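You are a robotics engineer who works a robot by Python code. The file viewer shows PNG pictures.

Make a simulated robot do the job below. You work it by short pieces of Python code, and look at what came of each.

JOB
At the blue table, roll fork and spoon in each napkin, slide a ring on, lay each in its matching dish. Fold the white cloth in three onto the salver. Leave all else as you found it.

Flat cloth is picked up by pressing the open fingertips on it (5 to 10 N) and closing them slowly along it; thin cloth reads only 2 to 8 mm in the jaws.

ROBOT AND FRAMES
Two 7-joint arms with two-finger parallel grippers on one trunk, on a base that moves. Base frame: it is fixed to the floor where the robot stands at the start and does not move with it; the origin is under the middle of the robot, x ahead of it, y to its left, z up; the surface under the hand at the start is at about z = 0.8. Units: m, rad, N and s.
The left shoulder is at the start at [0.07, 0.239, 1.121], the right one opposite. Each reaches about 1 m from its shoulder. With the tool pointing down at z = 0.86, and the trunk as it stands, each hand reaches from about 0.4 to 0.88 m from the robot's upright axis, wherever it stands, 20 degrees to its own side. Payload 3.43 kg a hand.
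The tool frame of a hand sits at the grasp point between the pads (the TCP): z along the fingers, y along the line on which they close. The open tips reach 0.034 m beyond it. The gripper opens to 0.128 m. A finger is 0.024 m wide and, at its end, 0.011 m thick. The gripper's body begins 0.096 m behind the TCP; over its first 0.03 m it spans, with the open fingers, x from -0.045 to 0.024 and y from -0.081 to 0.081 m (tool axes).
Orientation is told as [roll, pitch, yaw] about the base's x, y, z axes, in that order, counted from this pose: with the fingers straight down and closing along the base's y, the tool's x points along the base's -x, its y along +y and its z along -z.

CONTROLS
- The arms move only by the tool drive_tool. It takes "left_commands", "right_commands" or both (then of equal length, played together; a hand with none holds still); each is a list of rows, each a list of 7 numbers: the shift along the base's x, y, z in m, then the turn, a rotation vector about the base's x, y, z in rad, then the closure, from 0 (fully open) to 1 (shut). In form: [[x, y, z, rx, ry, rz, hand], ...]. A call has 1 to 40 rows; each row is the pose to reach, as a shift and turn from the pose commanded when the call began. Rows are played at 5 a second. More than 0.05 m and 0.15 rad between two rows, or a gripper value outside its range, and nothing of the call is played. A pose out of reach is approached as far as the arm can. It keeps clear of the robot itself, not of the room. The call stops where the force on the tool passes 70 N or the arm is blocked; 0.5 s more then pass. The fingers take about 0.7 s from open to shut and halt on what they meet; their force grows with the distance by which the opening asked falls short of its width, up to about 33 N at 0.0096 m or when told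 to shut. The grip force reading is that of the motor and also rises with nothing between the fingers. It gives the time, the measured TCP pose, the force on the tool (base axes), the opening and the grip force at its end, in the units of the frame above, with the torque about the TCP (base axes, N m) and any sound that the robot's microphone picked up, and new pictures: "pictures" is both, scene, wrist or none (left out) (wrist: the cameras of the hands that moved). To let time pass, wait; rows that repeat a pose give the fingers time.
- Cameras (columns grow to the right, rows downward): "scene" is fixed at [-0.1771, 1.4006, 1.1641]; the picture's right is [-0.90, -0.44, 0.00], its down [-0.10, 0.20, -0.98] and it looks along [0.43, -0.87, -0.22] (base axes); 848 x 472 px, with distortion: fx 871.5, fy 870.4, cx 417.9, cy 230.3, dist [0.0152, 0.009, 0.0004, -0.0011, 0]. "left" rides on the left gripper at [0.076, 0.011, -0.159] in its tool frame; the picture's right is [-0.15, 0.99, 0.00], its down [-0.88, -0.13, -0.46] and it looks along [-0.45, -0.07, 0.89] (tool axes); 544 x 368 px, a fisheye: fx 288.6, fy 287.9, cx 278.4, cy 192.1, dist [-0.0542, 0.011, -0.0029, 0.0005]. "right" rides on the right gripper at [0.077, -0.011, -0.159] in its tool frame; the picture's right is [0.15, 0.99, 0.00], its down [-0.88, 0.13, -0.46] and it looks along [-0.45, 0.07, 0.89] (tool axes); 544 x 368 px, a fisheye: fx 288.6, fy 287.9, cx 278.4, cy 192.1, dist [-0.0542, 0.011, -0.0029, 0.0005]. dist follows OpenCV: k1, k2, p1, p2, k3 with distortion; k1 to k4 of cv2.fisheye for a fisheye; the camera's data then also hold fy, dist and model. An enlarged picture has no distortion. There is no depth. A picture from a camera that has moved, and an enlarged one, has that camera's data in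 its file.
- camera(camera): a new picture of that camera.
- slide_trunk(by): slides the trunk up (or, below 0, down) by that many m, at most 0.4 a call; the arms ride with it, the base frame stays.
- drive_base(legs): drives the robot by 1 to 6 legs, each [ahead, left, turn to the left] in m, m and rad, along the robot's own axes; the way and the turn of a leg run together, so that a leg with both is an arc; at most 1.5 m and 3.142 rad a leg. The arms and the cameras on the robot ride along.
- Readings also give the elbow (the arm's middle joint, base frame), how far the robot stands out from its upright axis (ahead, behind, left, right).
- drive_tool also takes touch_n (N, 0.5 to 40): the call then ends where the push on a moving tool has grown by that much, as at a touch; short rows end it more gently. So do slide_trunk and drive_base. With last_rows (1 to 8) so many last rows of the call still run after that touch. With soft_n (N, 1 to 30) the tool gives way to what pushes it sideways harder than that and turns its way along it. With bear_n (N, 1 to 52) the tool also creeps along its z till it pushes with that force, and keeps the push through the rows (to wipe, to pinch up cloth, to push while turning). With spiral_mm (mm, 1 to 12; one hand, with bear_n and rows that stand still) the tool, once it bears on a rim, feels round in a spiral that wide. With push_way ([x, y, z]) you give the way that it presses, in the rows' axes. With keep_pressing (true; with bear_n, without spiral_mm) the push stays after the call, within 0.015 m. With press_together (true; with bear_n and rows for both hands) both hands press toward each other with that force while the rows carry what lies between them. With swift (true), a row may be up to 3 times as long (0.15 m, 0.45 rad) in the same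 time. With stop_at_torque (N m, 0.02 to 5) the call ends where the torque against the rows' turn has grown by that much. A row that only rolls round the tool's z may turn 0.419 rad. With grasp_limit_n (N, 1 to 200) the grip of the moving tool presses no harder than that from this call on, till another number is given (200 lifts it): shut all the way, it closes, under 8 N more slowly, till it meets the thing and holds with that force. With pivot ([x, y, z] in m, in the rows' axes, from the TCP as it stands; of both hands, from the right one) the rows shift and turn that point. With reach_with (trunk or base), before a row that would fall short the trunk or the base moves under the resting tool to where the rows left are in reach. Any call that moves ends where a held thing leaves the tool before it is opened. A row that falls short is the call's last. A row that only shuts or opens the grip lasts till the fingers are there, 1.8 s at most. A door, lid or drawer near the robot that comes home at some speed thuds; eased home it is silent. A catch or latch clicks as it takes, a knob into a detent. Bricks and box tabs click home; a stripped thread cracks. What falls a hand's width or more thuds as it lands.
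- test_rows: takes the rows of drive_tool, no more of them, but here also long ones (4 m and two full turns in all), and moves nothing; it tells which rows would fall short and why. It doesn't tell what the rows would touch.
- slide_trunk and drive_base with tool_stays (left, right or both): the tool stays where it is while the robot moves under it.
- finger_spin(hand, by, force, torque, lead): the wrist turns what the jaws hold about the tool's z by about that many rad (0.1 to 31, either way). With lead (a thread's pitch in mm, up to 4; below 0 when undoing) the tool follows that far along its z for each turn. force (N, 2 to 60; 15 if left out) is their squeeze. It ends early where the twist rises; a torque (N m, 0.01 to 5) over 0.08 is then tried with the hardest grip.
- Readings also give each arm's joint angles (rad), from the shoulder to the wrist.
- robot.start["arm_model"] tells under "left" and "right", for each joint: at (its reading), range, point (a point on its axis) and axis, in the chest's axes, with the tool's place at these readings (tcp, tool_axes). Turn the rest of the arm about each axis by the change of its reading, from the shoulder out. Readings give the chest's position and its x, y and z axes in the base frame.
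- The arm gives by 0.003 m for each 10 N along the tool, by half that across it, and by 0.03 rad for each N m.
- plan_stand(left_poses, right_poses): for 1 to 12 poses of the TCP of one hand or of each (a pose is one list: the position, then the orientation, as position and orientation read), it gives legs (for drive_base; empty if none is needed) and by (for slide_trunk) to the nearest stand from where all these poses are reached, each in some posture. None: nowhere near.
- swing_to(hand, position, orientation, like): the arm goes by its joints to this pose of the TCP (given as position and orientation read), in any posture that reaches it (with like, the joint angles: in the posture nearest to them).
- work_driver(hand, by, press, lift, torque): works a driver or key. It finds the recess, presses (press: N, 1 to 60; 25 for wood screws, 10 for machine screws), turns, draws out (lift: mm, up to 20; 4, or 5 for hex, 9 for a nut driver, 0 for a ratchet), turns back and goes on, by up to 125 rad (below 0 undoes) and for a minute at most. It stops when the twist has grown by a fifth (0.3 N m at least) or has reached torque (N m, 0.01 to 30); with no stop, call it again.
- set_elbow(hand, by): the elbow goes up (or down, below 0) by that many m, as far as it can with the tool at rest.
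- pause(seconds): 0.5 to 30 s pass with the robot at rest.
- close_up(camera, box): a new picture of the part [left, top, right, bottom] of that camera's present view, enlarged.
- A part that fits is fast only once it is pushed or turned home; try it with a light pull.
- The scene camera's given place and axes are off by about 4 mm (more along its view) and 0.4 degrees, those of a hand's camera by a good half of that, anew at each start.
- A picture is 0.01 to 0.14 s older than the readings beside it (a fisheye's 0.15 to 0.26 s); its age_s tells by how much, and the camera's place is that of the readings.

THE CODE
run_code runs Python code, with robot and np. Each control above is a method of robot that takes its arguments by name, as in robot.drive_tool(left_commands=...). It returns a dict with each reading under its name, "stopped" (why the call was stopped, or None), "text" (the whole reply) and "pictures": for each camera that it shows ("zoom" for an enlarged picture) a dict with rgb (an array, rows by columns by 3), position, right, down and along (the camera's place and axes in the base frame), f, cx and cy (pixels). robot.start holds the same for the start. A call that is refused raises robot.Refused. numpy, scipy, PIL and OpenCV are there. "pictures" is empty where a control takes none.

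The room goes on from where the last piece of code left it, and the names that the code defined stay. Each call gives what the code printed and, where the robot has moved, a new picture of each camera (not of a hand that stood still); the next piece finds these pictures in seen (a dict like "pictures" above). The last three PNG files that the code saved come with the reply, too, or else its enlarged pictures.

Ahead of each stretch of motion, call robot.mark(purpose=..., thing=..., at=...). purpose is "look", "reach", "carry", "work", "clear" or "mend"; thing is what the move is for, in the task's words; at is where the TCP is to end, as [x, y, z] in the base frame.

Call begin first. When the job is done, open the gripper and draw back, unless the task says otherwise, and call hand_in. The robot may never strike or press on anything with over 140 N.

Request:
begin()

```text
The code runs in /workdir/runs/start0.
t: 0.0
left_position: [0.4359, 0.5257, 1.046]
left_orientation: [0.0, -0.002, 0.002]
left_ft_force: [0.0, 0.0, 0.0]
left_wrist_torque: [0.0, 0.0, 0.0]
left_gripper_width: 0.128
left_grip_force: 0.0
left_joint angles: [2.613, 1.408, -2.267, 1.957, 1.831, -1.824, 0.527]
left_elbow: [0.135, 0.658, 1.192]
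right_position: [0.5674, 0.1014, 1.0422]
right_orientation: [0.0, 0.002, -0.002]
right_ft_force: [0.0, 0.0, 0.0]
right_wrist_torque: [0.0, 0.0, 0.0]
right_gripper_width: 0.128
right_grip_force: 0.1
right_joint angles: [1.822, 0.047, -1.482, 1.45, -1.333, 1.695, -1.709]
right_elbow: [0.485, -0.227, 1.231]
trunk travel left (down, up): [-0.601, 0.339]
robot x, y, heading: [-0.0012, 0.0022, -0.002]
stands out: [0.61, 0.3, 0.74, 0.3]
chest position: [0.004, 0.0026, 1.1208]
chest axes: [[1.0, 0.0, -0.0035], [0.0, 1.0, -0.0023], [0.0035, 0.0023, 1.0]]
at 0 s; pictures: scene, right, left
```

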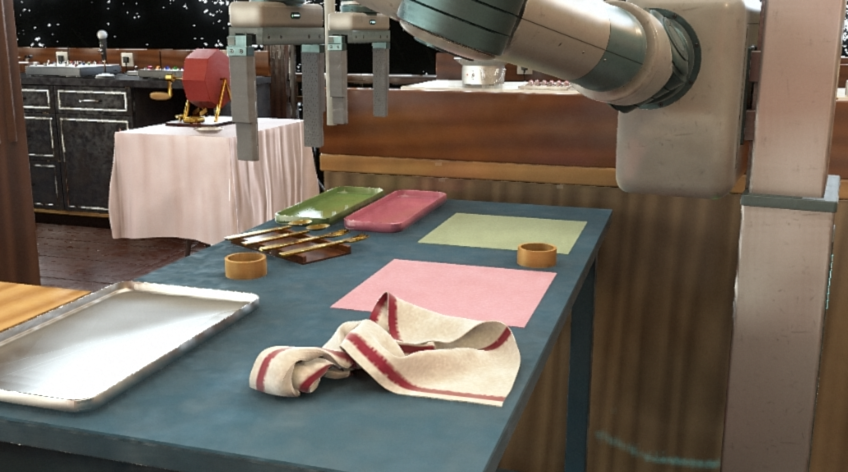

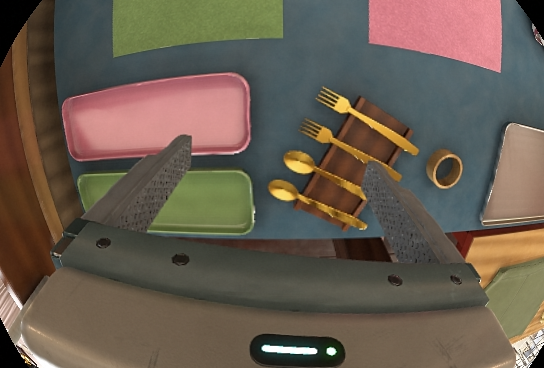

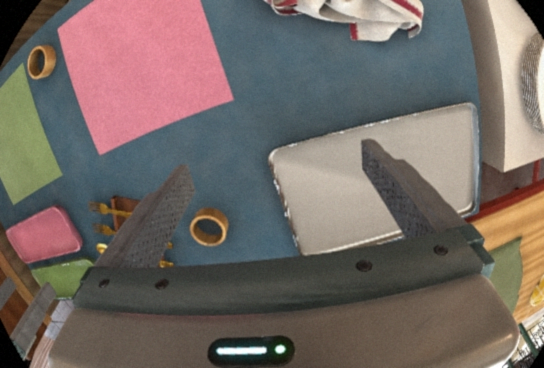

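```python
import cv2, json, os
from PIL import Image
print(robot.start.keys())
for k,v in robot.start['pictures'].items():
    print(k, {kk:(vv if kk!='rgb' else vv.shape) for kk,vv in v.items()})
print(robot.start['arm_model'])
print(os.listdir('.'))
z1=robot.close_up(camera='scene', box=[200,160,640,405])
z2=robot.close_up(camera='scene', box=[220,270,540,450])
z3=robot.close_up(camera='scene', box=[205,175,455,300])
print({kk:(vv if kk!='rgb' else vv.shape) for kk,vv in z1['pictures']['zoom'].items()})
```

```text
dict_keys(['stopped', 'text', 't', 'left_position', 'left_orientation', 'left_ft_force', 'left_wrist_torque', 'left_gripper_width', 'left_grip_force', 'left_joint angles', 'left_elbow', 'right_position', 'right_orientation', 'right_ft_force', 'right_wrist_torque', 'right_gripper_width', 'right_grip_force', 'right_joint angles', 'right_elbow', 'trunk travel left (down, up)', 'robot x, y, heading', 'stands out', 'chest position', 'chest axes', 'pictures', 'arm_model'])
scene {'position': array([-0.1771,  1.4006,  1.1641]), 'right': array([-0.8958, -0.4444,  0.    ]), 'down': array([-0.0984,  0.1984, -0.9752]), 'along': array([ 0.4334, -0.8736, -0.2215]), 'f': 871.5, 'cx': 417.9, 'cy': 230.3, 'fy': 870.4, 'dist': array([ 0.0152,  0.009 ,  0.0004, -0.0011,  0.    ]), 'model': 'radial', 'age_s': 0.079, 'rgb': (472, 848, 3)}
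right {'position': array([0.491 , 0.091 , 1.2014]), 'right': array([-1.454e-01,  9.893e-01,  2.000e-04]), 'down': array([0.8815, 0.1295, 0.4541]), 'along': array([ 0.4493,  0.0661, -0.8909]), 'f': 288.6, 'cx': 278.4, 'cy': 192.1, 'fy': 287.9, 'dist': array([-0.0542,  0.011 , -0.0029,  0.0005]), 'model': 'fisheye', 'age_s': 0.2, 'rgb': (368, 544, 3)}
left {'position': array([0.3591, 0.5368, 1.2056]), 'right': array([ 1.431e-01,  9.897e-01, -6.000e-04]), 'down': array([ 0.88  , -0.1269,  0.4579]), 'along': array([ 0.4531, -0.0661, -0.8891]), 'f': 288.6, 'cx': 278.4, 'cy': 192.1, 'fy': 287.9, 'dist': array([-0.0542,  0.011 , -0.0029,  0.0005]), 'model': 'fisheye', 'age_s': 0.228, 'rgb': (368, 544, 3)}
{'left': {'at': [2.61223, 1.40848, -2.26701, 1.95686, 1.83137, -1.823, 0.52779], 'range': [[-1.15192, 2.96706], [-0.40143, 2.56563], [-2.56563, 2.56563], [0.03491, 2.51327], [-2.86234, 2.86234], [-2.00713, 2.00713], [-3.00197, 3.00197]], 'point': [[0.066, 0.1607, 0.001], [0.066, 0.2368, 0.0012], [0.0765, 0.3636, 0.0194], [0.1313, 0.6554, 0.0729], [0.2352, 0.6312, 0.1087], [0.4264, 0.5197, 0.167], [0.4269, 0.52, 0.112]], 'axis': [[0.0, -1.0, -0.0023], [-0.8649, -0.0012, 0.5019], [-0.0811, -0.9865, -0.1421], [0.346, 0.1058, -0.9322], [-0.8354, 0.487, -0.2548], [-0.5018, -0.8649, -0.008], [-0.0087, -0.0042, 1.0]], 'slides': [False, False, False, False, False, False, False], 'tcp': [0.4285, 0.5207, -0.0689], 'tool_axes': [[-1.0, -0.002, -0.0087], [-0.002, 1.0, 0.0042], [0.0087, 0.0042, -1.0]]}, 'right': {'at': [1.8216, 0.04643, -1.48178, 1.45002, -1.33326, 1.69506, -1.70938], 'range': [[-1.15192, 2.96706], [-0.40143, 2.56563], [-2.56563, 2.56563], [0.03491, 2.51327], [-2.86234, 2.86234], [-2.00713, 2.00713], [-3.00197, 3.00197]], 'point': [[0.066, -0.1659, 0.0002], [0.066, -0.2421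, 0.0], [0.1903, -0.2481, 0.0323], [0.4809, -0.2297, 0.1109], [0.5271, -0.1294, 0.1326], [0.5589, 0.0953, 0.1622], [0.5591, 0.0956, 0.1072]], 'axis': [[0.0, -1.0, -0.0023], [0.2515, 0.0023, -0.9678], [0.9668, -0.047, 0.2512], [-0.2545, -0.0911, 0.9628], [0.1386, 0.9818, 0.1296], [-0.9901, 0.1403, -0.004], [0.0047, 0.005, -1.0]], 'slides': [False, False, False, False, False, False, False], 'tcp': [0.56, 0.0965, -0.0738], 'tool_axes': [[-1.0, 0.0022, -0.0047], [0.0022, 1.0, 0.005], [0.0047, 0.005, -1.0]]}}
['now.json', '.link', '.new', '.mark', '.shown', 'printed.txt', 'pics']
{'position': array([-0.1771,  1.4006,  1.1641]), 'right': array([-0.8958, -0.4444,  0.    ]), 'down': array([-0.0984,  0.1984, -0.9752]), 'along': array([ 0.4334, -0.8736, -0.2215]), 'f': 1681.5, 'cx': 419.6, 'cy': 136.9, 'age_s': 0.079, 'rgb': (475, 848, 3)}
at 0 s; pictures: 002_zoom.png, 003_zoom.png, 004_zoom.png
```

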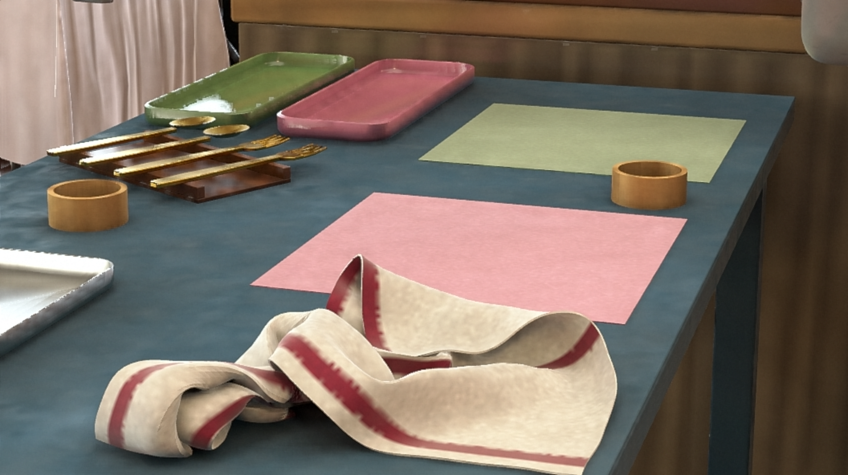

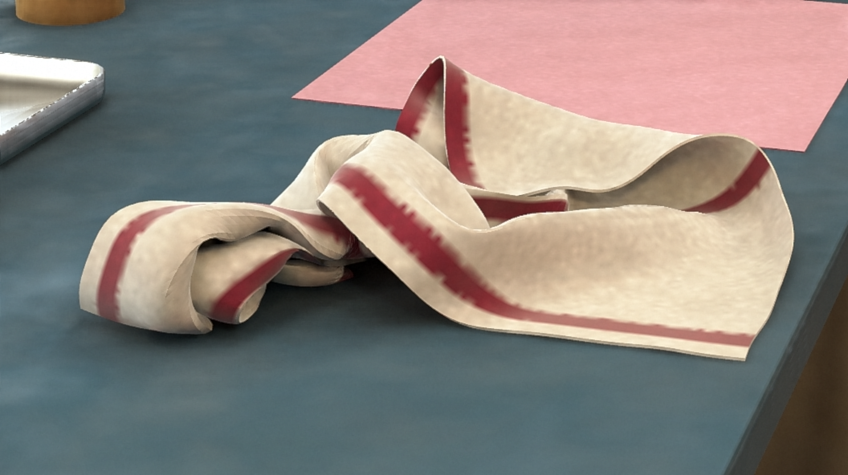

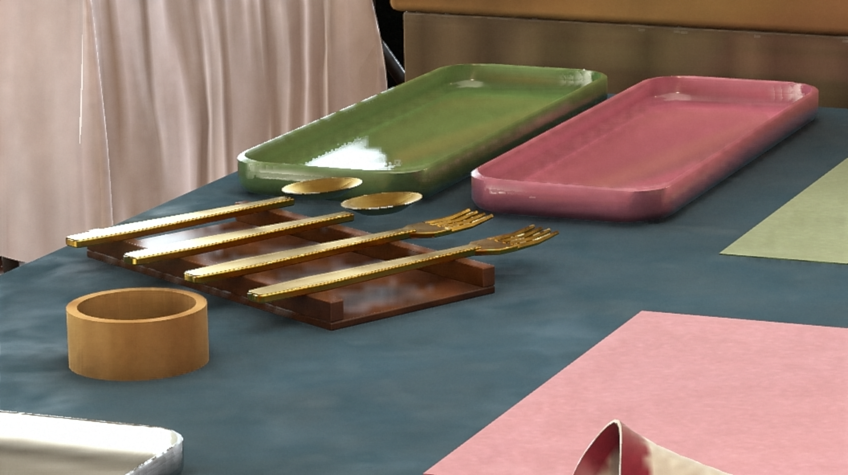

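```python
from scipy.spatial.transform import Rotation as Rot
def project(cam, P):
    P=np.atleast_2d(np.asarray(P,float))
    d=P-cam['position']
    X=d@cam['right']; Y=d@cam['down']; Z=d@cam['along']
    fx=cam['f']; fy=cam.get('fy',fx)
    model=cam.get('model')
    if model=='fisheye':
        r=np.hypot(X,Y); th=np.arctan2(r,Z); k=cam['dist']
        thd=th*(1+k[0]*th**2+k[1]*th**4+k[2]*th**6+k[3]*th**8)
        s=thd/np.maximum(r,1e-9)
        u=fx*X*s+cam['cx']; v=fy*Y*s+cam['cy']
        u=np.where(th<1.45,u,-1e4)
    else:
        Zs=np.where(Z>1e-6,Z,1e-6)
        x=X/Zs;y=Y/Zs
        if model=='radial':
            k1,k2,p1,p2,k3=cam['dist']; r2=x*x+y*y
            g=1+k1*r2+k2*r2**2+k3*r2**3
            x,y=x*g+2*p1*x*y+p2*(r2+2*x*x), y*g+p1*(r2+2*y*y)+2*p2*x*y
        u=fx*x+cam['cx']; v=fy*y+cam['cy']
    return np.stack([u,v],-1)
def ray(cam,uv):
    uv=np.atleast_2d(np.asarray(uv,float))
    fx=cam['f']; fy=cam.get('fy',fx)
    xd=(uv[:,0]-cam['cx'])/fx; yd=(uv[:,1]-cam['cy'])/fy
    model=cam.get('model')
    if model=='fisheye':
        k=cam['dist']; thd=np.hypot(xd,yd); th=thd.copy()
        for _ in range(30):
            th=thd/(1+k[0]*th**2+k[1]*th**4+k[2]*th**6+k[3]*th**8)
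        s=np.sin(th)/np.maximum(thd,1e-9)
        X,Y,Z=xd*s,yd*s,np.cos(th)
    else:
        x,y=xd.copy(),yd.copy()
        if model=='radial':
            k1,k2,p1,p2,k3=cam['dist']
            for _ in range(20):
                r2=x*x+y*y; g=1+k1*r2+k2*r2**2+k3*r2**3
                x,y=(xd-(2*p1*x*y+p2*(r2+2*x*x)))/g,(yd-(p1*(r2+2*y*y)+2*p2*x*y))/g
        X,Y,Z=x,y,np.ones_like(x)
    D=X[:,None]*cam['right']+Y[:,None]*cam['down']+Z[:,None]*cam['along']
    return D/np.linalg.norm(D,axis=1,keepdims=True)
def onz(cam,uv,z):
    D=ray(cam,uv); t=(z-cam['position'][2])/D[:,2]
    return cam['position']+D*t[:,None]
def tri(pairs):
    A=np.zeros((3,3));b=np.zeros(3);L=[]
    for cam,uv in pairs:
        d=ray(cam,uv)[0]; M=np.eye(3)-np.outer(d,d); A+=M; b+=M@cam['position']; L.append((M,cam['position']))
    p=np.linalg.solve(A,b)
    return p,[float(np.linalg.norm(M@(p-c))) for M,c in L]
def topview(cam,z,xr,yr,ppm=1000,grid=0.05,name=None):
    # picture: up = +x, left = +y
    H=int(round((xr[1]-xr[0])*ppm)); W=int(round((yr[1]-yr[0])*ppm))
    xs=xr[1]-np.arange(H)/ppm; ys=yr[1]-np.arange(W)/ppm
    XX,YY=np.meshgrid(xs,ys,indexing='ij')
    P=np.stack([XX,YY,np.full_like(XX,z)],-1).reshape(-1,3)
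    uv=project(cam,P).reshape(H,W,2).astype(np.float32)
    im=cv2.remap(np.ascontiguousarray(cam['rgb']),uv[...,0],uv[...,1],cv2.INTER_CUBIC)
    if grid:
        ov=im.copy()
        for x in np.arange(np.ceil(xr[0]/grid)*grid,xr[1],grid):
            r=int(round((xr[1]-x)*ppm)); cv2.line(ov,(0,r),(W,r),(255,255,255),1)
        for y in np.arange(np.ceil(yr[0]/grid)*grid,yr[1],grid):
            c=int(round((yr[1]-y)*ppm)); cv2.line(ov,(c,0),(c,H),(255,255,255),1)
        im=cv2.addWeighted(im,0.75,ov,0.25,0)
        for x in np.arange(np.ceil(xr[0]/grid)*grid,xr[1],grid):
            r=int(round((xr[1]-x)*ppm)); cv2.putText(im,'%.2f'%x,(0,r-2),0,0.36,(255,255,0),1)
        for y in np.arange(np.ceil(yr[0]/grid)*grid,yr[1],grid):
            c=int(round((yr[1]-y)*ppm)); cv2.putText(im,'%.2f'%y,(c+1,10),0,0.36,(0,255,255),1)
    if name: Image.fromarray(im).save(name)
    return im
S0=robot.start['pictures']
np.set_printoptions(precision=4,suppress=True,linewidth=160)
# table height by triangulating napkin corners
print(tri([(S0['scene'],(330,307)),(S0['left'],(233,100))]))
print(tri([(S0['scene'],(393.5,259)),(S0['left'],(100,155))]))
print(tri([(S0['scene'],(556,272.5)),(S0['left'],(57,28))]))
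print(tri([(S0['right'],(500,72)),(S0['left'],(233,100))]))
print(tri([(S0['right'],(369,44)),(S0['left'],(100,155))]))
topview(S0['left'],0.8,(0.1,0.85),(-0.2,1.0),1000,name='a.png')
topview(S0['right'],0.8,(0.1,0.85),(-0.5,0.7),1000,name='b.png')
topview(S0['scene'],0.8,(0.1,0.85),(-0.5,0.95),850,name='c.png');
```

```text
(array([0.4118, 0.4675, 0.8111]), [0.0028352285132813917, 0.0028352285132815015])
(array([0.4475, 0.2231, 0.8155]), [0.002410748053476856, 0.002410748053476997])
(array([0.1964, 0.1827, 0.8139]), [0.0001259390310892278, 0.00012593903108928483])
(array([0.4074, 0.4644, 0.8066]), [0.002699711841209195, 0.002699711841209239])
(array([0.4466, 0.2115, 0.804 ]), [0.0016850045151773126, 0.0016850045151774802])
at 0 s; pictures: a.png, b.png, c.png
```

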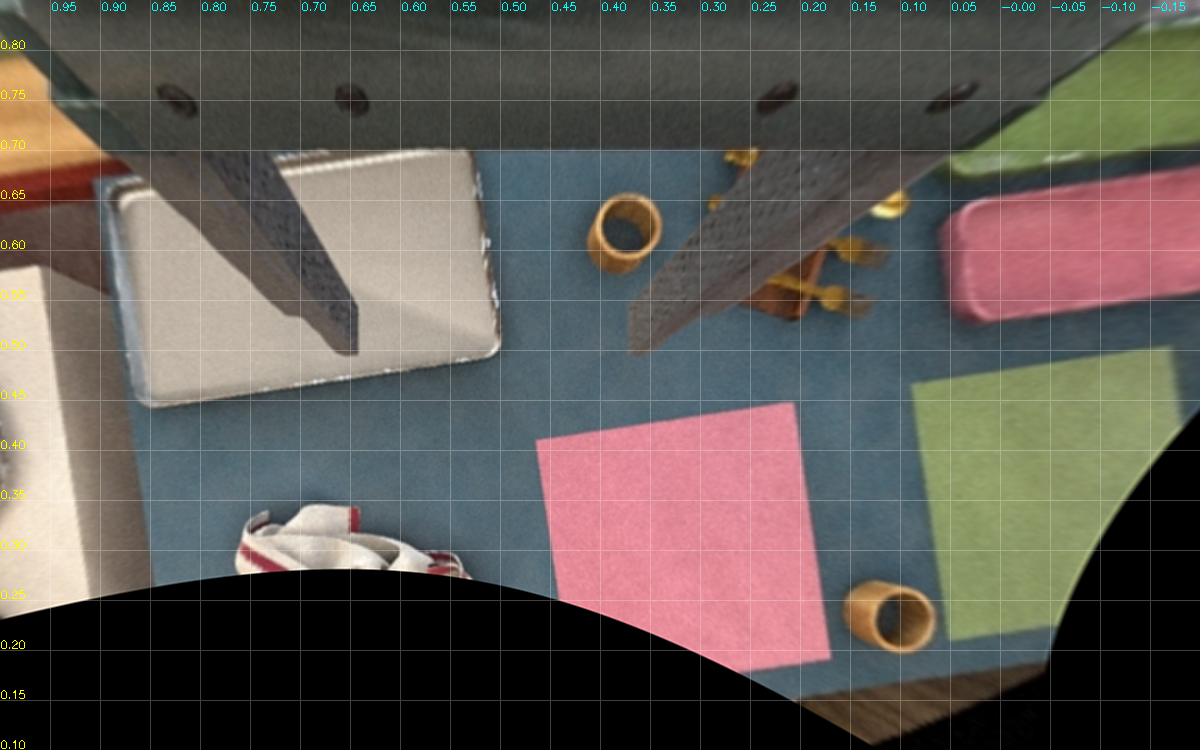

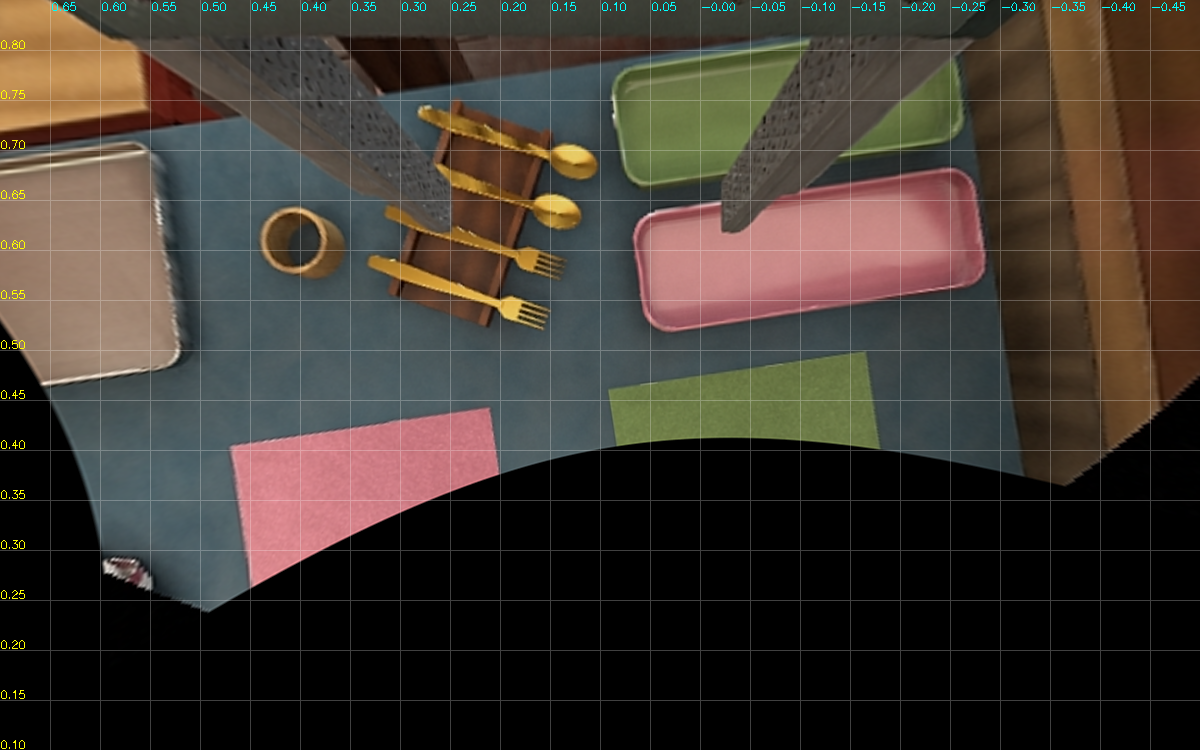

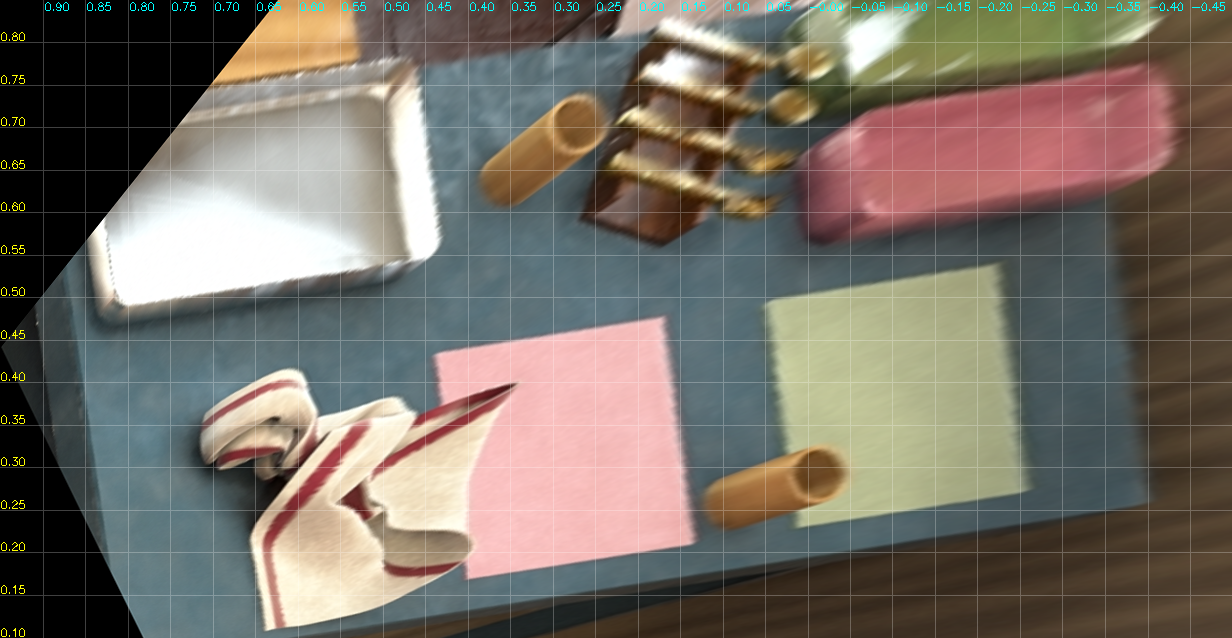

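```python
def zoom(cam,box):
    return robot.close_up(camera=cam, box=[int(b) for b in box])['pictures']['zoom']
Zr1=zoom('right',[255,75,475,240])
Zl1=zoom('left',[240,0,440,110])
Zl2=zoom('left',[0,0,260,180])
for z in (Zr1,Zl1,Zl2): print({kk:(vv if kk!='rgb' else vv.shape) for kk,vv in z.items()})
```

```text
{'position': array([0.491 , 0.091 , 1.2014]), 'right': array([-0.1454,  0.9893,  0.0002]), 'down': array([0.8815, 0.1295, 0.4541]), 'along': array([ 0.4493,  0.0661, -0.8909]), 'f': 540.3, 'cx': 46.8, 'cy': 364.0, 'age_s': 0.2, 'rgb': (544, 544, 3)}
{'position': array([0.3591, 0.5368, 1.2056]), 'right': array([ 0.1431,  0.9897, -0.0006]), 'down': array([ 0.88  , -0.1269,  0.4579]), 'along': array([ 0.4531, -0.0661, -0.8891]), 'f': 553.2, 'cx': 90.3, 'cy': 624.1, 'age_s': 0.228, 'rgb': (544, 544, 3)}
{'position': array([0.3591, 0.5368, 1.2056]), 'right': array([ 0.1431,  0.9897, -0.0006]), 'down': array([ 0.88  , -0.1269,  0.4579]), 'along': array([ 0.4531, -0.0661, -0.8891]), 'f': 258.8, 'cx': 554.8, 'cy': 554.8, 'age_s': 0.228, 'rgb': (544, 544, 3)}
at 0 s; pictures: 005_zoom.png, 006_zoom.png, 007_zoom.png
```

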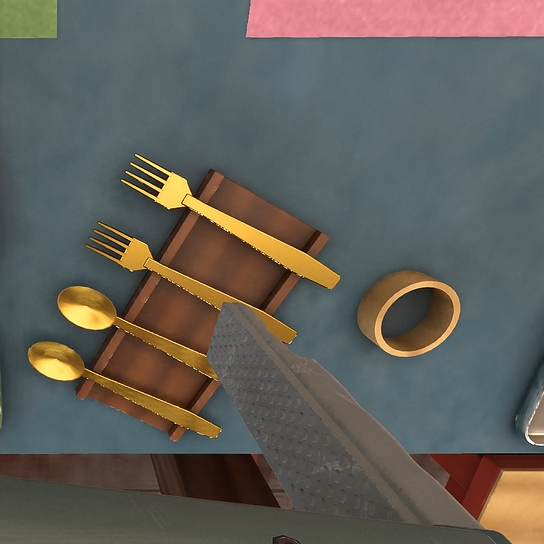

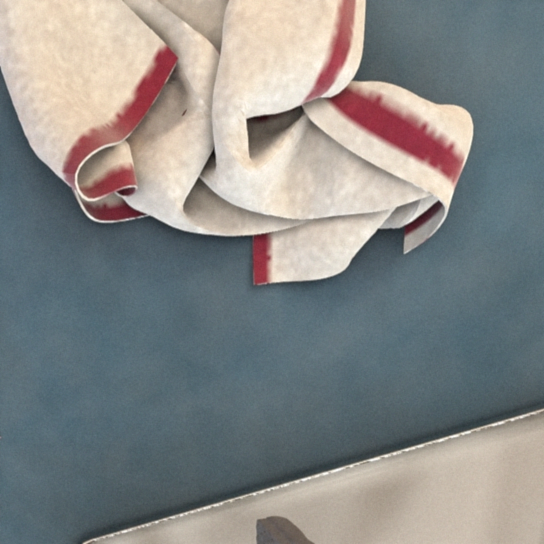

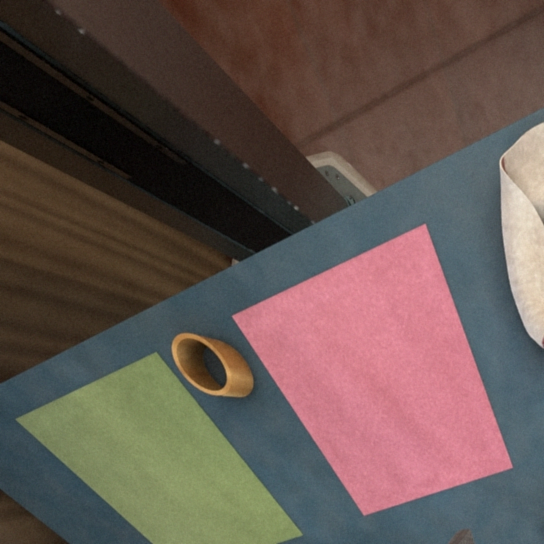

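```python
def tryzoom(cam,box):
    try: return zoom(cam,box)
    except Exception as e: print(box,e)
Zl3=tryzoom('left',[200,0,480,30])
Zl4=tryzoom('left',[250,80,500,270])
Zr2=tryzoom('right',[50,50,270,250])
for z in (Zl3,Zl4,Zr2): print({kk:(vv if kk!='rgb' else vv.shape) for kk,vv in z.items()})
```

```text
{'position': array([0.3591, 0.5368, 1.2056]), 'right': array([ 0.1431,  0.9897, -0.0006]), 'down': array([ 0.88  , -0.1269,  0.4579]), 'along': array([ 0.4531, -0.0661, -0.8891]), 'f': 361.7, 'cx': 124.3, 'cy': 591.3, 'age_s': 0.228, 'rgb': (544, 544, 3)}
{'position': array([0.3591, 0.5368, 1.2056]), 'right': array([ 0.1431,  0.9897, -0.0006]), 'down': array([ 0.88  , -0.1269,  0.4579]), 'along': array([ 0.4531, -0.0661, -0.8891]), 'f': 447.3, 'cx': 46.7, 'cy': 314.4, 'age_s': 0.228, 'rgb': (544, 544, 3)}
{'position': array([0.491 , 0.091 , 1.2014]), 'right': array([-0.1454,  0.9893,  0.0002]), 'down': array([0.8815, 0.1295, 0.4541]), 'along': array([ 0.4493,  0.0661, -0.8909]), 'f': 444.7, 'cx': 556.7, 'cy': 383.8, 'age_s': 0.2, 'rgb': (544, 544, 3)}
at 0 s; pictures: 008_zoom.png, 009_zoom.png, 010_zoom.png
```

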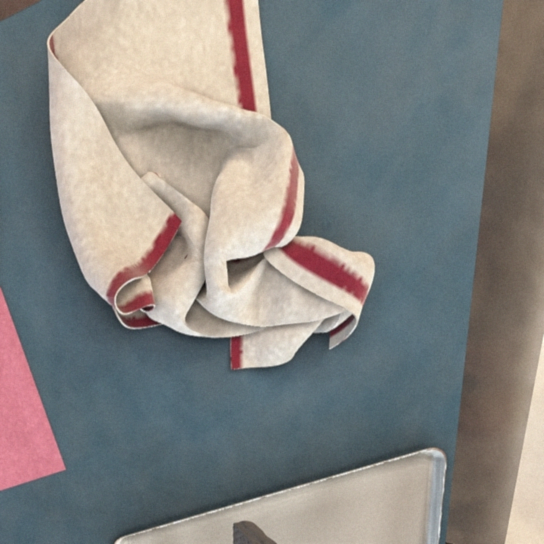

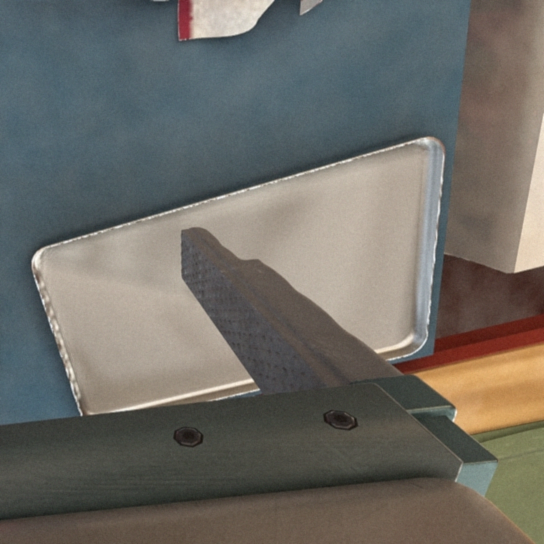

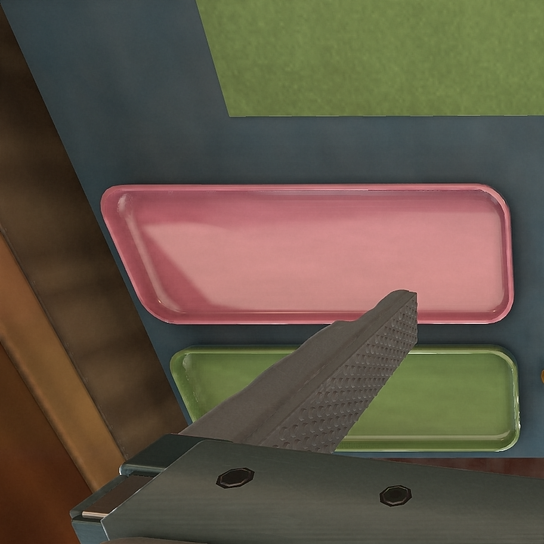

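```python
Zs1=zoom('scene',[220,205,375,290])
Zs2=zoom('scene',[480,200,625,282])
Zr3=zoom('right',[262,78,372,188])
for z in (Zs1,Zs2,Zr3): print({kk:(vv if kk!='rgb' else vv.shape) for kk,vv in z.items()})
```

```text
{'position': array([-0.1771,  1.4006,  1.1641]), 'right': array([-0.8958, -0.4444,  0.    ]), 'down': array([-0.0984,  0.1984, -0.9752]), 'along': array([ 0.4334, -0.8736, -0.2215]), 'f': 4778.5, 'cx': 1083.2, 'cy': 143.3, 'age_s': 0.079, 'rgb': (475, 848, 3)}
{'position': array([-0.1771,  1.4006,  1.1641]), 'right': array([-0.8958, -0.4444,  0.    ]), 'down': array([-0.0984,  0.1984, -0.9752]), 'along': array([ 0.4334, -0.8736, -0.2215]), 'f': 5044.6, 'cx': -355.2, 'cy': 175.6, 'age_s': 0.079, 'rgb': (475, 848, 3)}
{'position': array([0.491 , 0.091 , 1.2014]), 'right': array([-0.1454,  0.9893,  0.0002]), 'down': array([0.8815, 0.1295, 0.4541]), 'along': array([ 0.4493,  0.0661, -0.8909]), 'f': 1269.8, 'cx': 80.4, 'cy': 561.7, 'age_s': 0.2, 'rgb': (544, 544, 3)}
at 0 s; pictures: 011_zoom.png, 012_zoom.png, 013_zoom.png
```

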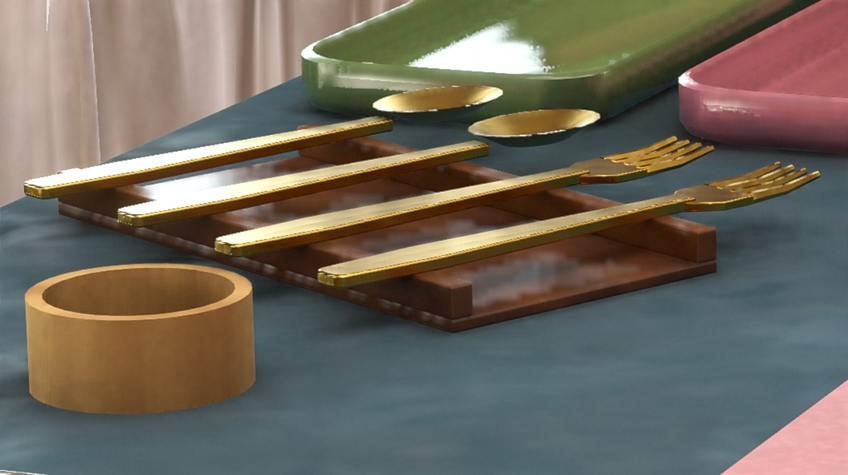

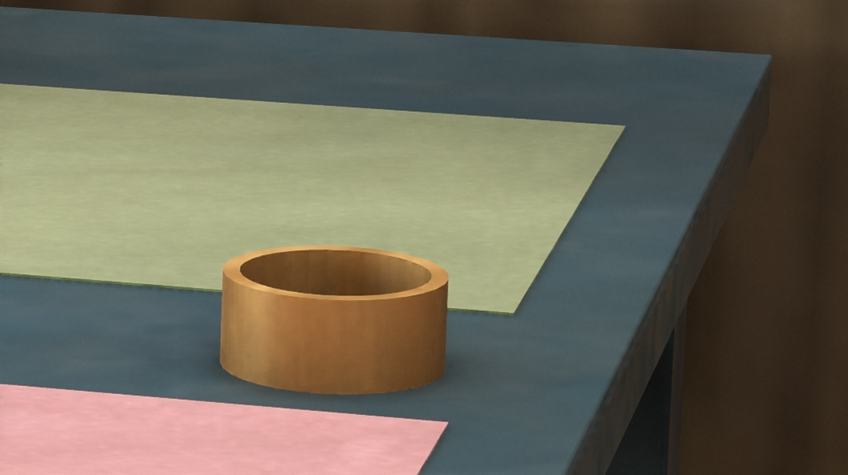

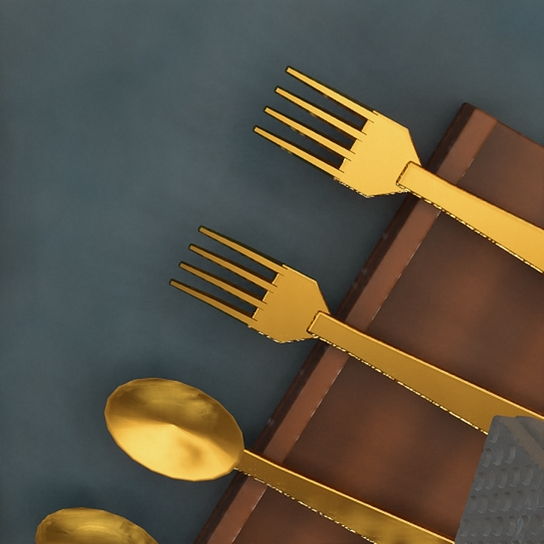

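```python
Zs0=z1['pictures']['zoom']; Zs_cloth=z2['pictures']['zoom']; Zs_cut=z3['pictures']['zoom']
obs={
'pink_FL':[(Zs0,(250,285)),(Zl2,(513,467)),(S0['right'],(500.5,72))],
'pink_FR':[(Zs0,(374,192)),(Zl2,(365,515.5)),(Zr1,(246.5,37))],
'pink_NR':[(Zs0,(687.5,218.5)),(Zl2,(232,316))],
'pink_NL':[(Zs0,(625,323.5)),(Zl2,(426.5,224))],
'green_FL':[(Zs0,(418,160)),(Zl2,(302,535)),(Zr1,(57,38))],
'green_FR':[(Zs0,(494,103)),(Zr2,(229.5,116.5))],
'green_NL':[(Zs2,(514,312)),(Zl2,(156,352))],
'green_NR':[(Zs2,(625,126)),(Zl2,(16,418))],
'fork1_end':[(Zs1,(327,272)),(Zr1,(336,283))],
'fork1_neck':[(Zs1,(690,197)),(Zr3,(404,174))],
'fork2_end':[(Zs1,(224,241)),(Zr1,(292,339))],
'fork2_neck':[(Zs1,(585,169)),(Zr3,(314,322))],
'spoon2_end':[(Zs1,(33,184)),(Zr1,(219,432))],
'spoon1_bowl':[(Zs1,(534,123)),(Zr3,(174,429))],
'spoon2_bowl':[(Zs1,(438,97)),(Zr1,(56,361))],
'ring1_top':[(Zs1,(139,291)),(Zr1,(417,319))],
'ring2_top':[(Zs2,(335,271)),(Zl2,(200,365))],
'rest_c':[(Zs1,(453,318)),(Zr1,(329,238))],
}
TH=0.1455
Rt=Rot.from_euler('z',TH).as_matrix()
def T2B(p): return Rt@np.asarray(p,float)
def B2T(p): return (Rt.T@np.asarray(p,float).T).T
for k,v in obs.items():
    p,e=tri(v); print(k,p,np.round(e,4),'table',B2T(p))
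    if len(v)==3: 
        p,e=tri(v[1:]); print('    hands only',p,np.round(e,4))
for z in (0.805,0.81,0.815):
    print(z)
    print(B2T(onz(Zl2,[(513,467),(365,515.5),(232,316),(426.5,224),(302,535),(156,352),(16,418)],z)))
    print(B2T(np.vstack([onz(S0['right'],[(500.5,72)],z),onz(Zr1,[(246.5,37),(57,38)],z),onz(Zr2,[(229.5,116.5)],z)])))
```

```text
pink_FL [0.4093 0.4668 0.8093] [0.0058 0.0006 0.0058] table [0.4726 0.4026 0.8093]
    hands only [0.4068 0.4661 0.8062] [0.0027 0.0027]
pink_FR [0.4485 0.2138 0.81  ] [0.0054 0.0032 0.0056] table [0.4748 0.1465 0.81  ]
    hands only [0.4465 0.2122 0.8041] [0.0026 0.0026]
pink_NR [0.1969 0.1808 0.8125] [0.0011 0.0011] table [0.221  0.1503 0.8125]
pink_NL [0.159  0.4305 0.8104] [0.001 0.001] table [0.2198 0.4029 0.8104]
green_FL [0.4659 0.0965 0.8111] [0.0053 0.0025 0.0047] table [0.4749 0.0279 0.8111]
    hands only [0.4638 0.0938 0.8063] [0.0018 0.0018]
green_FR [ 0.5031 -0.1512  0.8164] [0.004 0.004] table [ 0.4759 -0.2226  0.8164]
green_NL [0.2142 0.0659 0.8131] [0.0011 0.0011] table [0.2215 0.0341 0.8131]
green_NR [ 0.2509 -0.1771  0.8153] [0.0015 0.0015] table [ 0.2225 -0.2116  0.8153]
fork1_end [0.5905 0.3208 0.8267] [0.0066 0.0066] table [0.6307 0.2318 0.8267]
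fork1_neck [0.5477 0.1949 0.8277] [0.0053 0.0053] table [0.5702 0.1134 0.8277]
fork2_end [0.638  0.3049 0.8265] [0.0066 0.0066] table [0.6755 0.2091 0.8265]
fork2_neck [0.5943 0.1795 0.8278] [0.0057 0.0057] table [0.614  0.0915 0.8278]
spoon2_end [0.7303 0.2751 0.8263] [0.0076 0.0076] table [0.7625 0.1663 0.8263]
spoon1_bowl [0.6345 0.144  0.8307] [0.0069 0.0069] table [0.6487 0.0504 0.8307]
spoon2_bowl [0.6814 0.1284 0.831 ] [0.0071 0.0071] table [0.6928 0.0283 0.831 ]
ring1_top [0.6061 0.3864 0.8341] [0.0065 0.0065] table [0.6557 0.2944 0.8341]
ring2_top [0.2424 0.1376 0.8383] [0.0002 0.0002] table [0.2598 0.101  0.8383]
rest_c [0.5596 0.3078 0.8152] [0.0041 0.0041] table [0.5984 0.2234 0.8152]
0.805
[[ 0.4728  0.4023  0.805 ]
 [ 0.475   0.1464  0.805 ]
 [ 0.2182  0.145   0.805 ]
 [ 0.2179  0.4022  0.805 ]
 [ 0.4744  0.0245  0.805 ]
 [ 0.2184  0.0262  0.805 ]
 [ 0.2185 -0.2275  0.805 ]]
[[ 0.4674  0.4027  0.805 ]
 [ 0.47    0.1446  0.805 ]
 [ 0.4706  0.0253  0.805 ]
 [ 0.4714 -0.2317  0.805 ]]
0.81
[[ 0.4724  0.4033  0.81  ]
 [ 0.4745  0.1506  0.81  ]
 [ 0.2209  0.1492  0.81  ]
 [ 0.2206  0.4032  0.81  ]
 [ 0.4738  0.0302  0.81  ]
 [ 0.2211  0.0318  0.81  ]
 [ 0.2212 -0.2187  0.81  ]]
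[[ 0.4678  0.3979  0.81  ]
 [ 0.4704  0.143   0.81  ]
 [ 0.471   0.0252  0.81  ]
 [ 0.4717 -0.2285  0.81  ]]
0.815
[[ 0.4719  0.4043  0.815 ]
 [ 0.474   0.1547  0.815 ]
 [ 0.2236  0.1534  0.815 ]
 [ 0.2233  0.4042  0.815 ]
 [ 0.4733  0.0358  0.815 ]
 [ 0.2238  0.0375  0.815 ]
 [ 0.2239 -0.2098  0.815 ]]
[[ 0.4682  0.3931  0.815 ]
 [ 0.4707  0.1414  0.815 ]
 [ 0.4713  0.0251  0.815 ]
 [ 0.4721 -0.2254  0.815 ]]
at 0 s; pictures: none, as the robot has not moved
```

```python
ZT=0.805
def topT(cam,z,ur,vr,ppm=1000,grid=0.05,name=None):
    c=dict(cam)
    for k in ('position','right','down','along'): c[k]=B2T(cam[k])
    return topview(c,z,ur,vr,ppm,grid,name)
print('table corners', B2T(onz(Zs2,[(771,55)],ZT)), B2T(onz(Zl3,[(502,0),(465,330)],ZT)), B2T(onz(Zl2,[(0,383),(544,108)],ZT)), B2T(onz(Zr1,[(0,453),(544,454)],ZT)),B2T(onz(Zr2,[(0,0),(190,425)],ZT)))
print('ring1', B2T(onz(Zr1,[(417,319),(374,330),(461,308),(383,327),(453,310)],0.833)))
print('ring2', B2T(onz(Zl2,[(200,365)],0.833)))
print('cutlery', B2T(onz(Zr1,[(336,283),(187,200),(128,167),(292,339),(147,263),(91,234),(58,299),(115,321),(219,432),(28,352),(84,373)],0.824)))
a=topT(Zr1,0.824,(0.5,0.82),(-0.02,0.36),2500,name='a.png')
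b=topT(Zr2,0.823,(0.45,0.82),(-0.38,0.05),2000,name='b.png')
c=topT(Zl4,0.82,(0.42,0.85),(0.38,0.85),2000,name='c.png')
```

```text
table corners [[ 0.1937 -0.403   0.805 ]] [[0.2725 0.7929 0.805 ]
 [0.4632 0.7924 0.805 ]] [[ 0.185  -0.1992  0.805 ]
 [ 0.184   0.5425  0.805 ]] [[ 0.7909 -0.0231  0.805 ]
 [ 0.7919  0.4665  0.805 ]] [[ 0.4019 -0.3679  0.805 ]
 [ 0.7497 -0.366   0.805 ]]
ring1 [[0.6496 0.2908 0.833 ]
 [0.6584 0.2616 0.833 ]
 [0.641  0.3201 0.833 ]
 [0.656  0.2676 0.833 ]
 [0.6426 0.3148 0.833 ]]
ring2 [[0.2575 0.0957 0.833 ]]
cutlery [[0.6251 0.2296 0.824 ]
 [0.5664 0.1141 0.824 ]
 [0.5452 0.0726 0.824 ]
 [0.6698 0.2068 0.824 ]
 [0.6102 0.0907 0.824 ]
 [0.5895 0.0498 0.824 ]
 [0.6375 0.0272 0.824 ]
 [0.655  0.0703 0.824 ]
 [0.7553 0.1633 0.824 ]
 [0.6809 0.0044 0.824 ]
 [0.6994 0.0484 0.824 ]]
at 0 s; pictures: a.png, b.png, c.png
```

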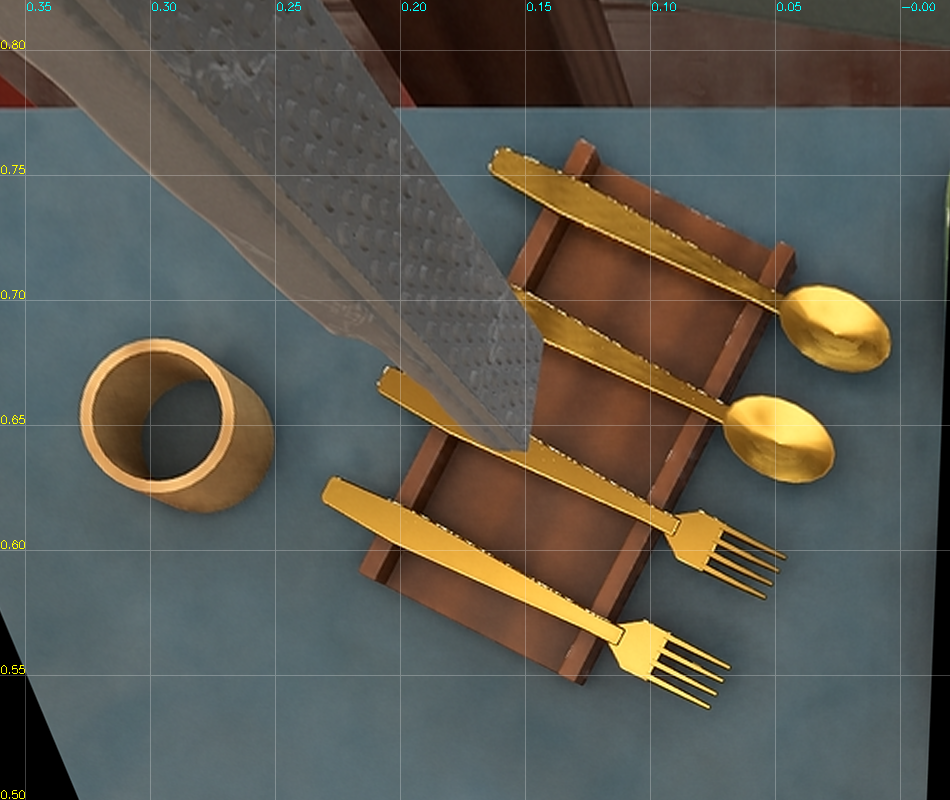

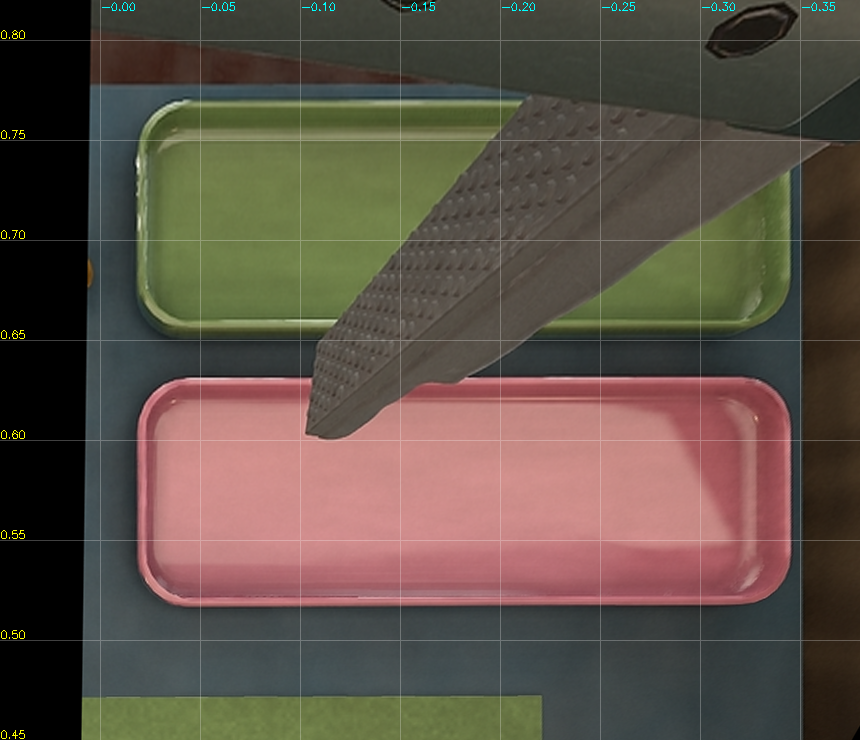

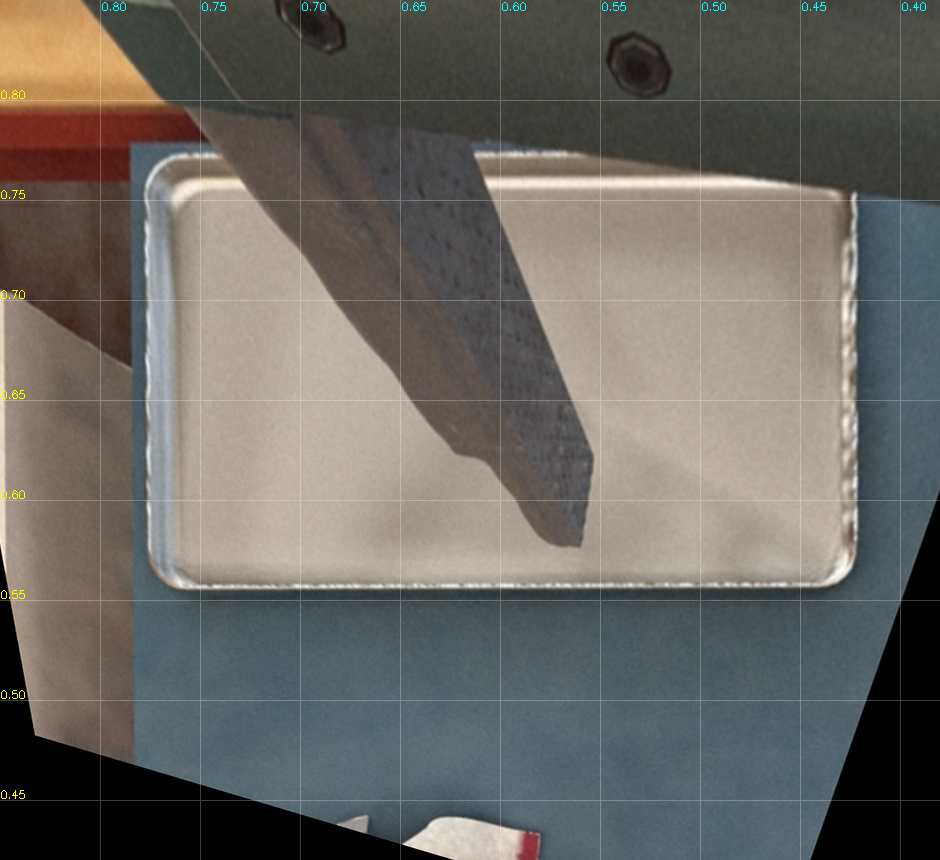

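```python
Zs3=zoom('scene',[180,0,460,170])
Zr4=zoom('right',[0,0,100,368])
Zl5=zoom('left',[440,0,544,368])
```

```text
at 0 s; pictures: 014_zoom.png, 015_zoom.png, 016_zoom.png
```

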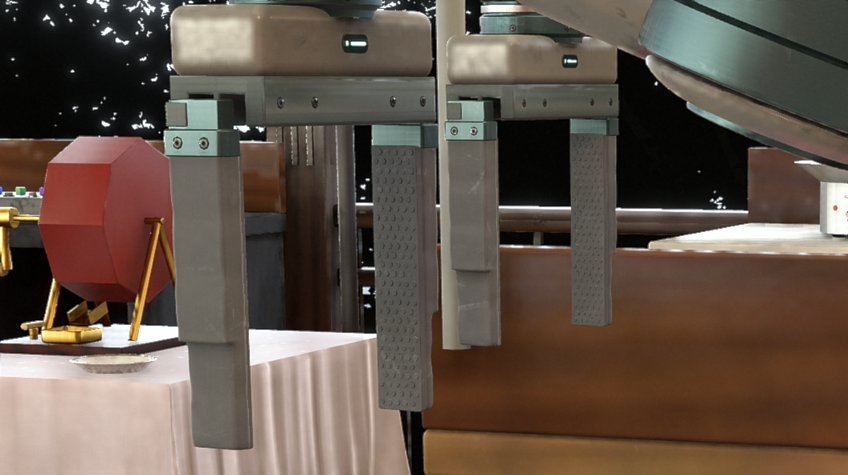

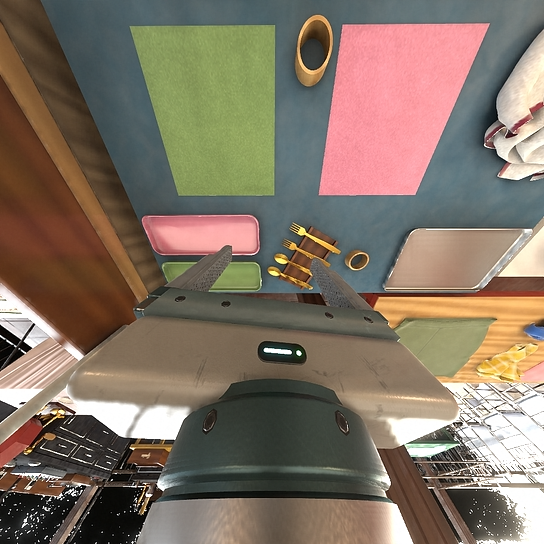

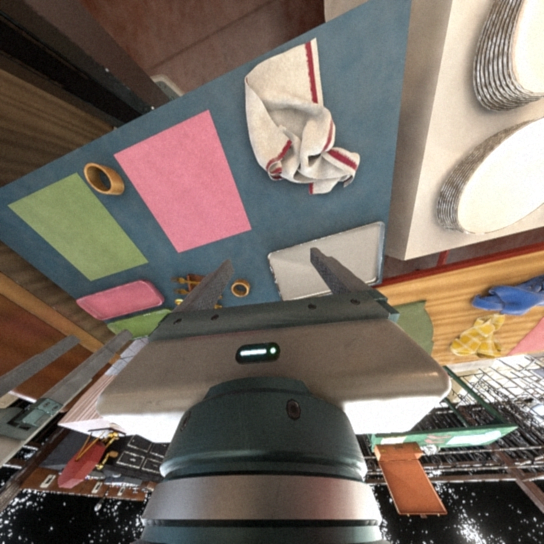

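```python
def line_u(cam,uv):
    # ray in (v,z) plane for lines parallel to u
    d=B2T(ray(cam,uv)[0]); p=B2T(cam['position']); return p[1:],d[1:]
def inter2(a,b):
    t=np.linalg.solve(np.array([a[1],-b[1]]).T,b[0]-a[0]); return a[0]+t[0]*a[1]
Zr5=zoom('right',[0,20,70,300])
Zs4=zoom('scene',[300,40,848,345])
```

```text
at 0 s; pictures: 017_zoom.png, 018_zoom.png
```

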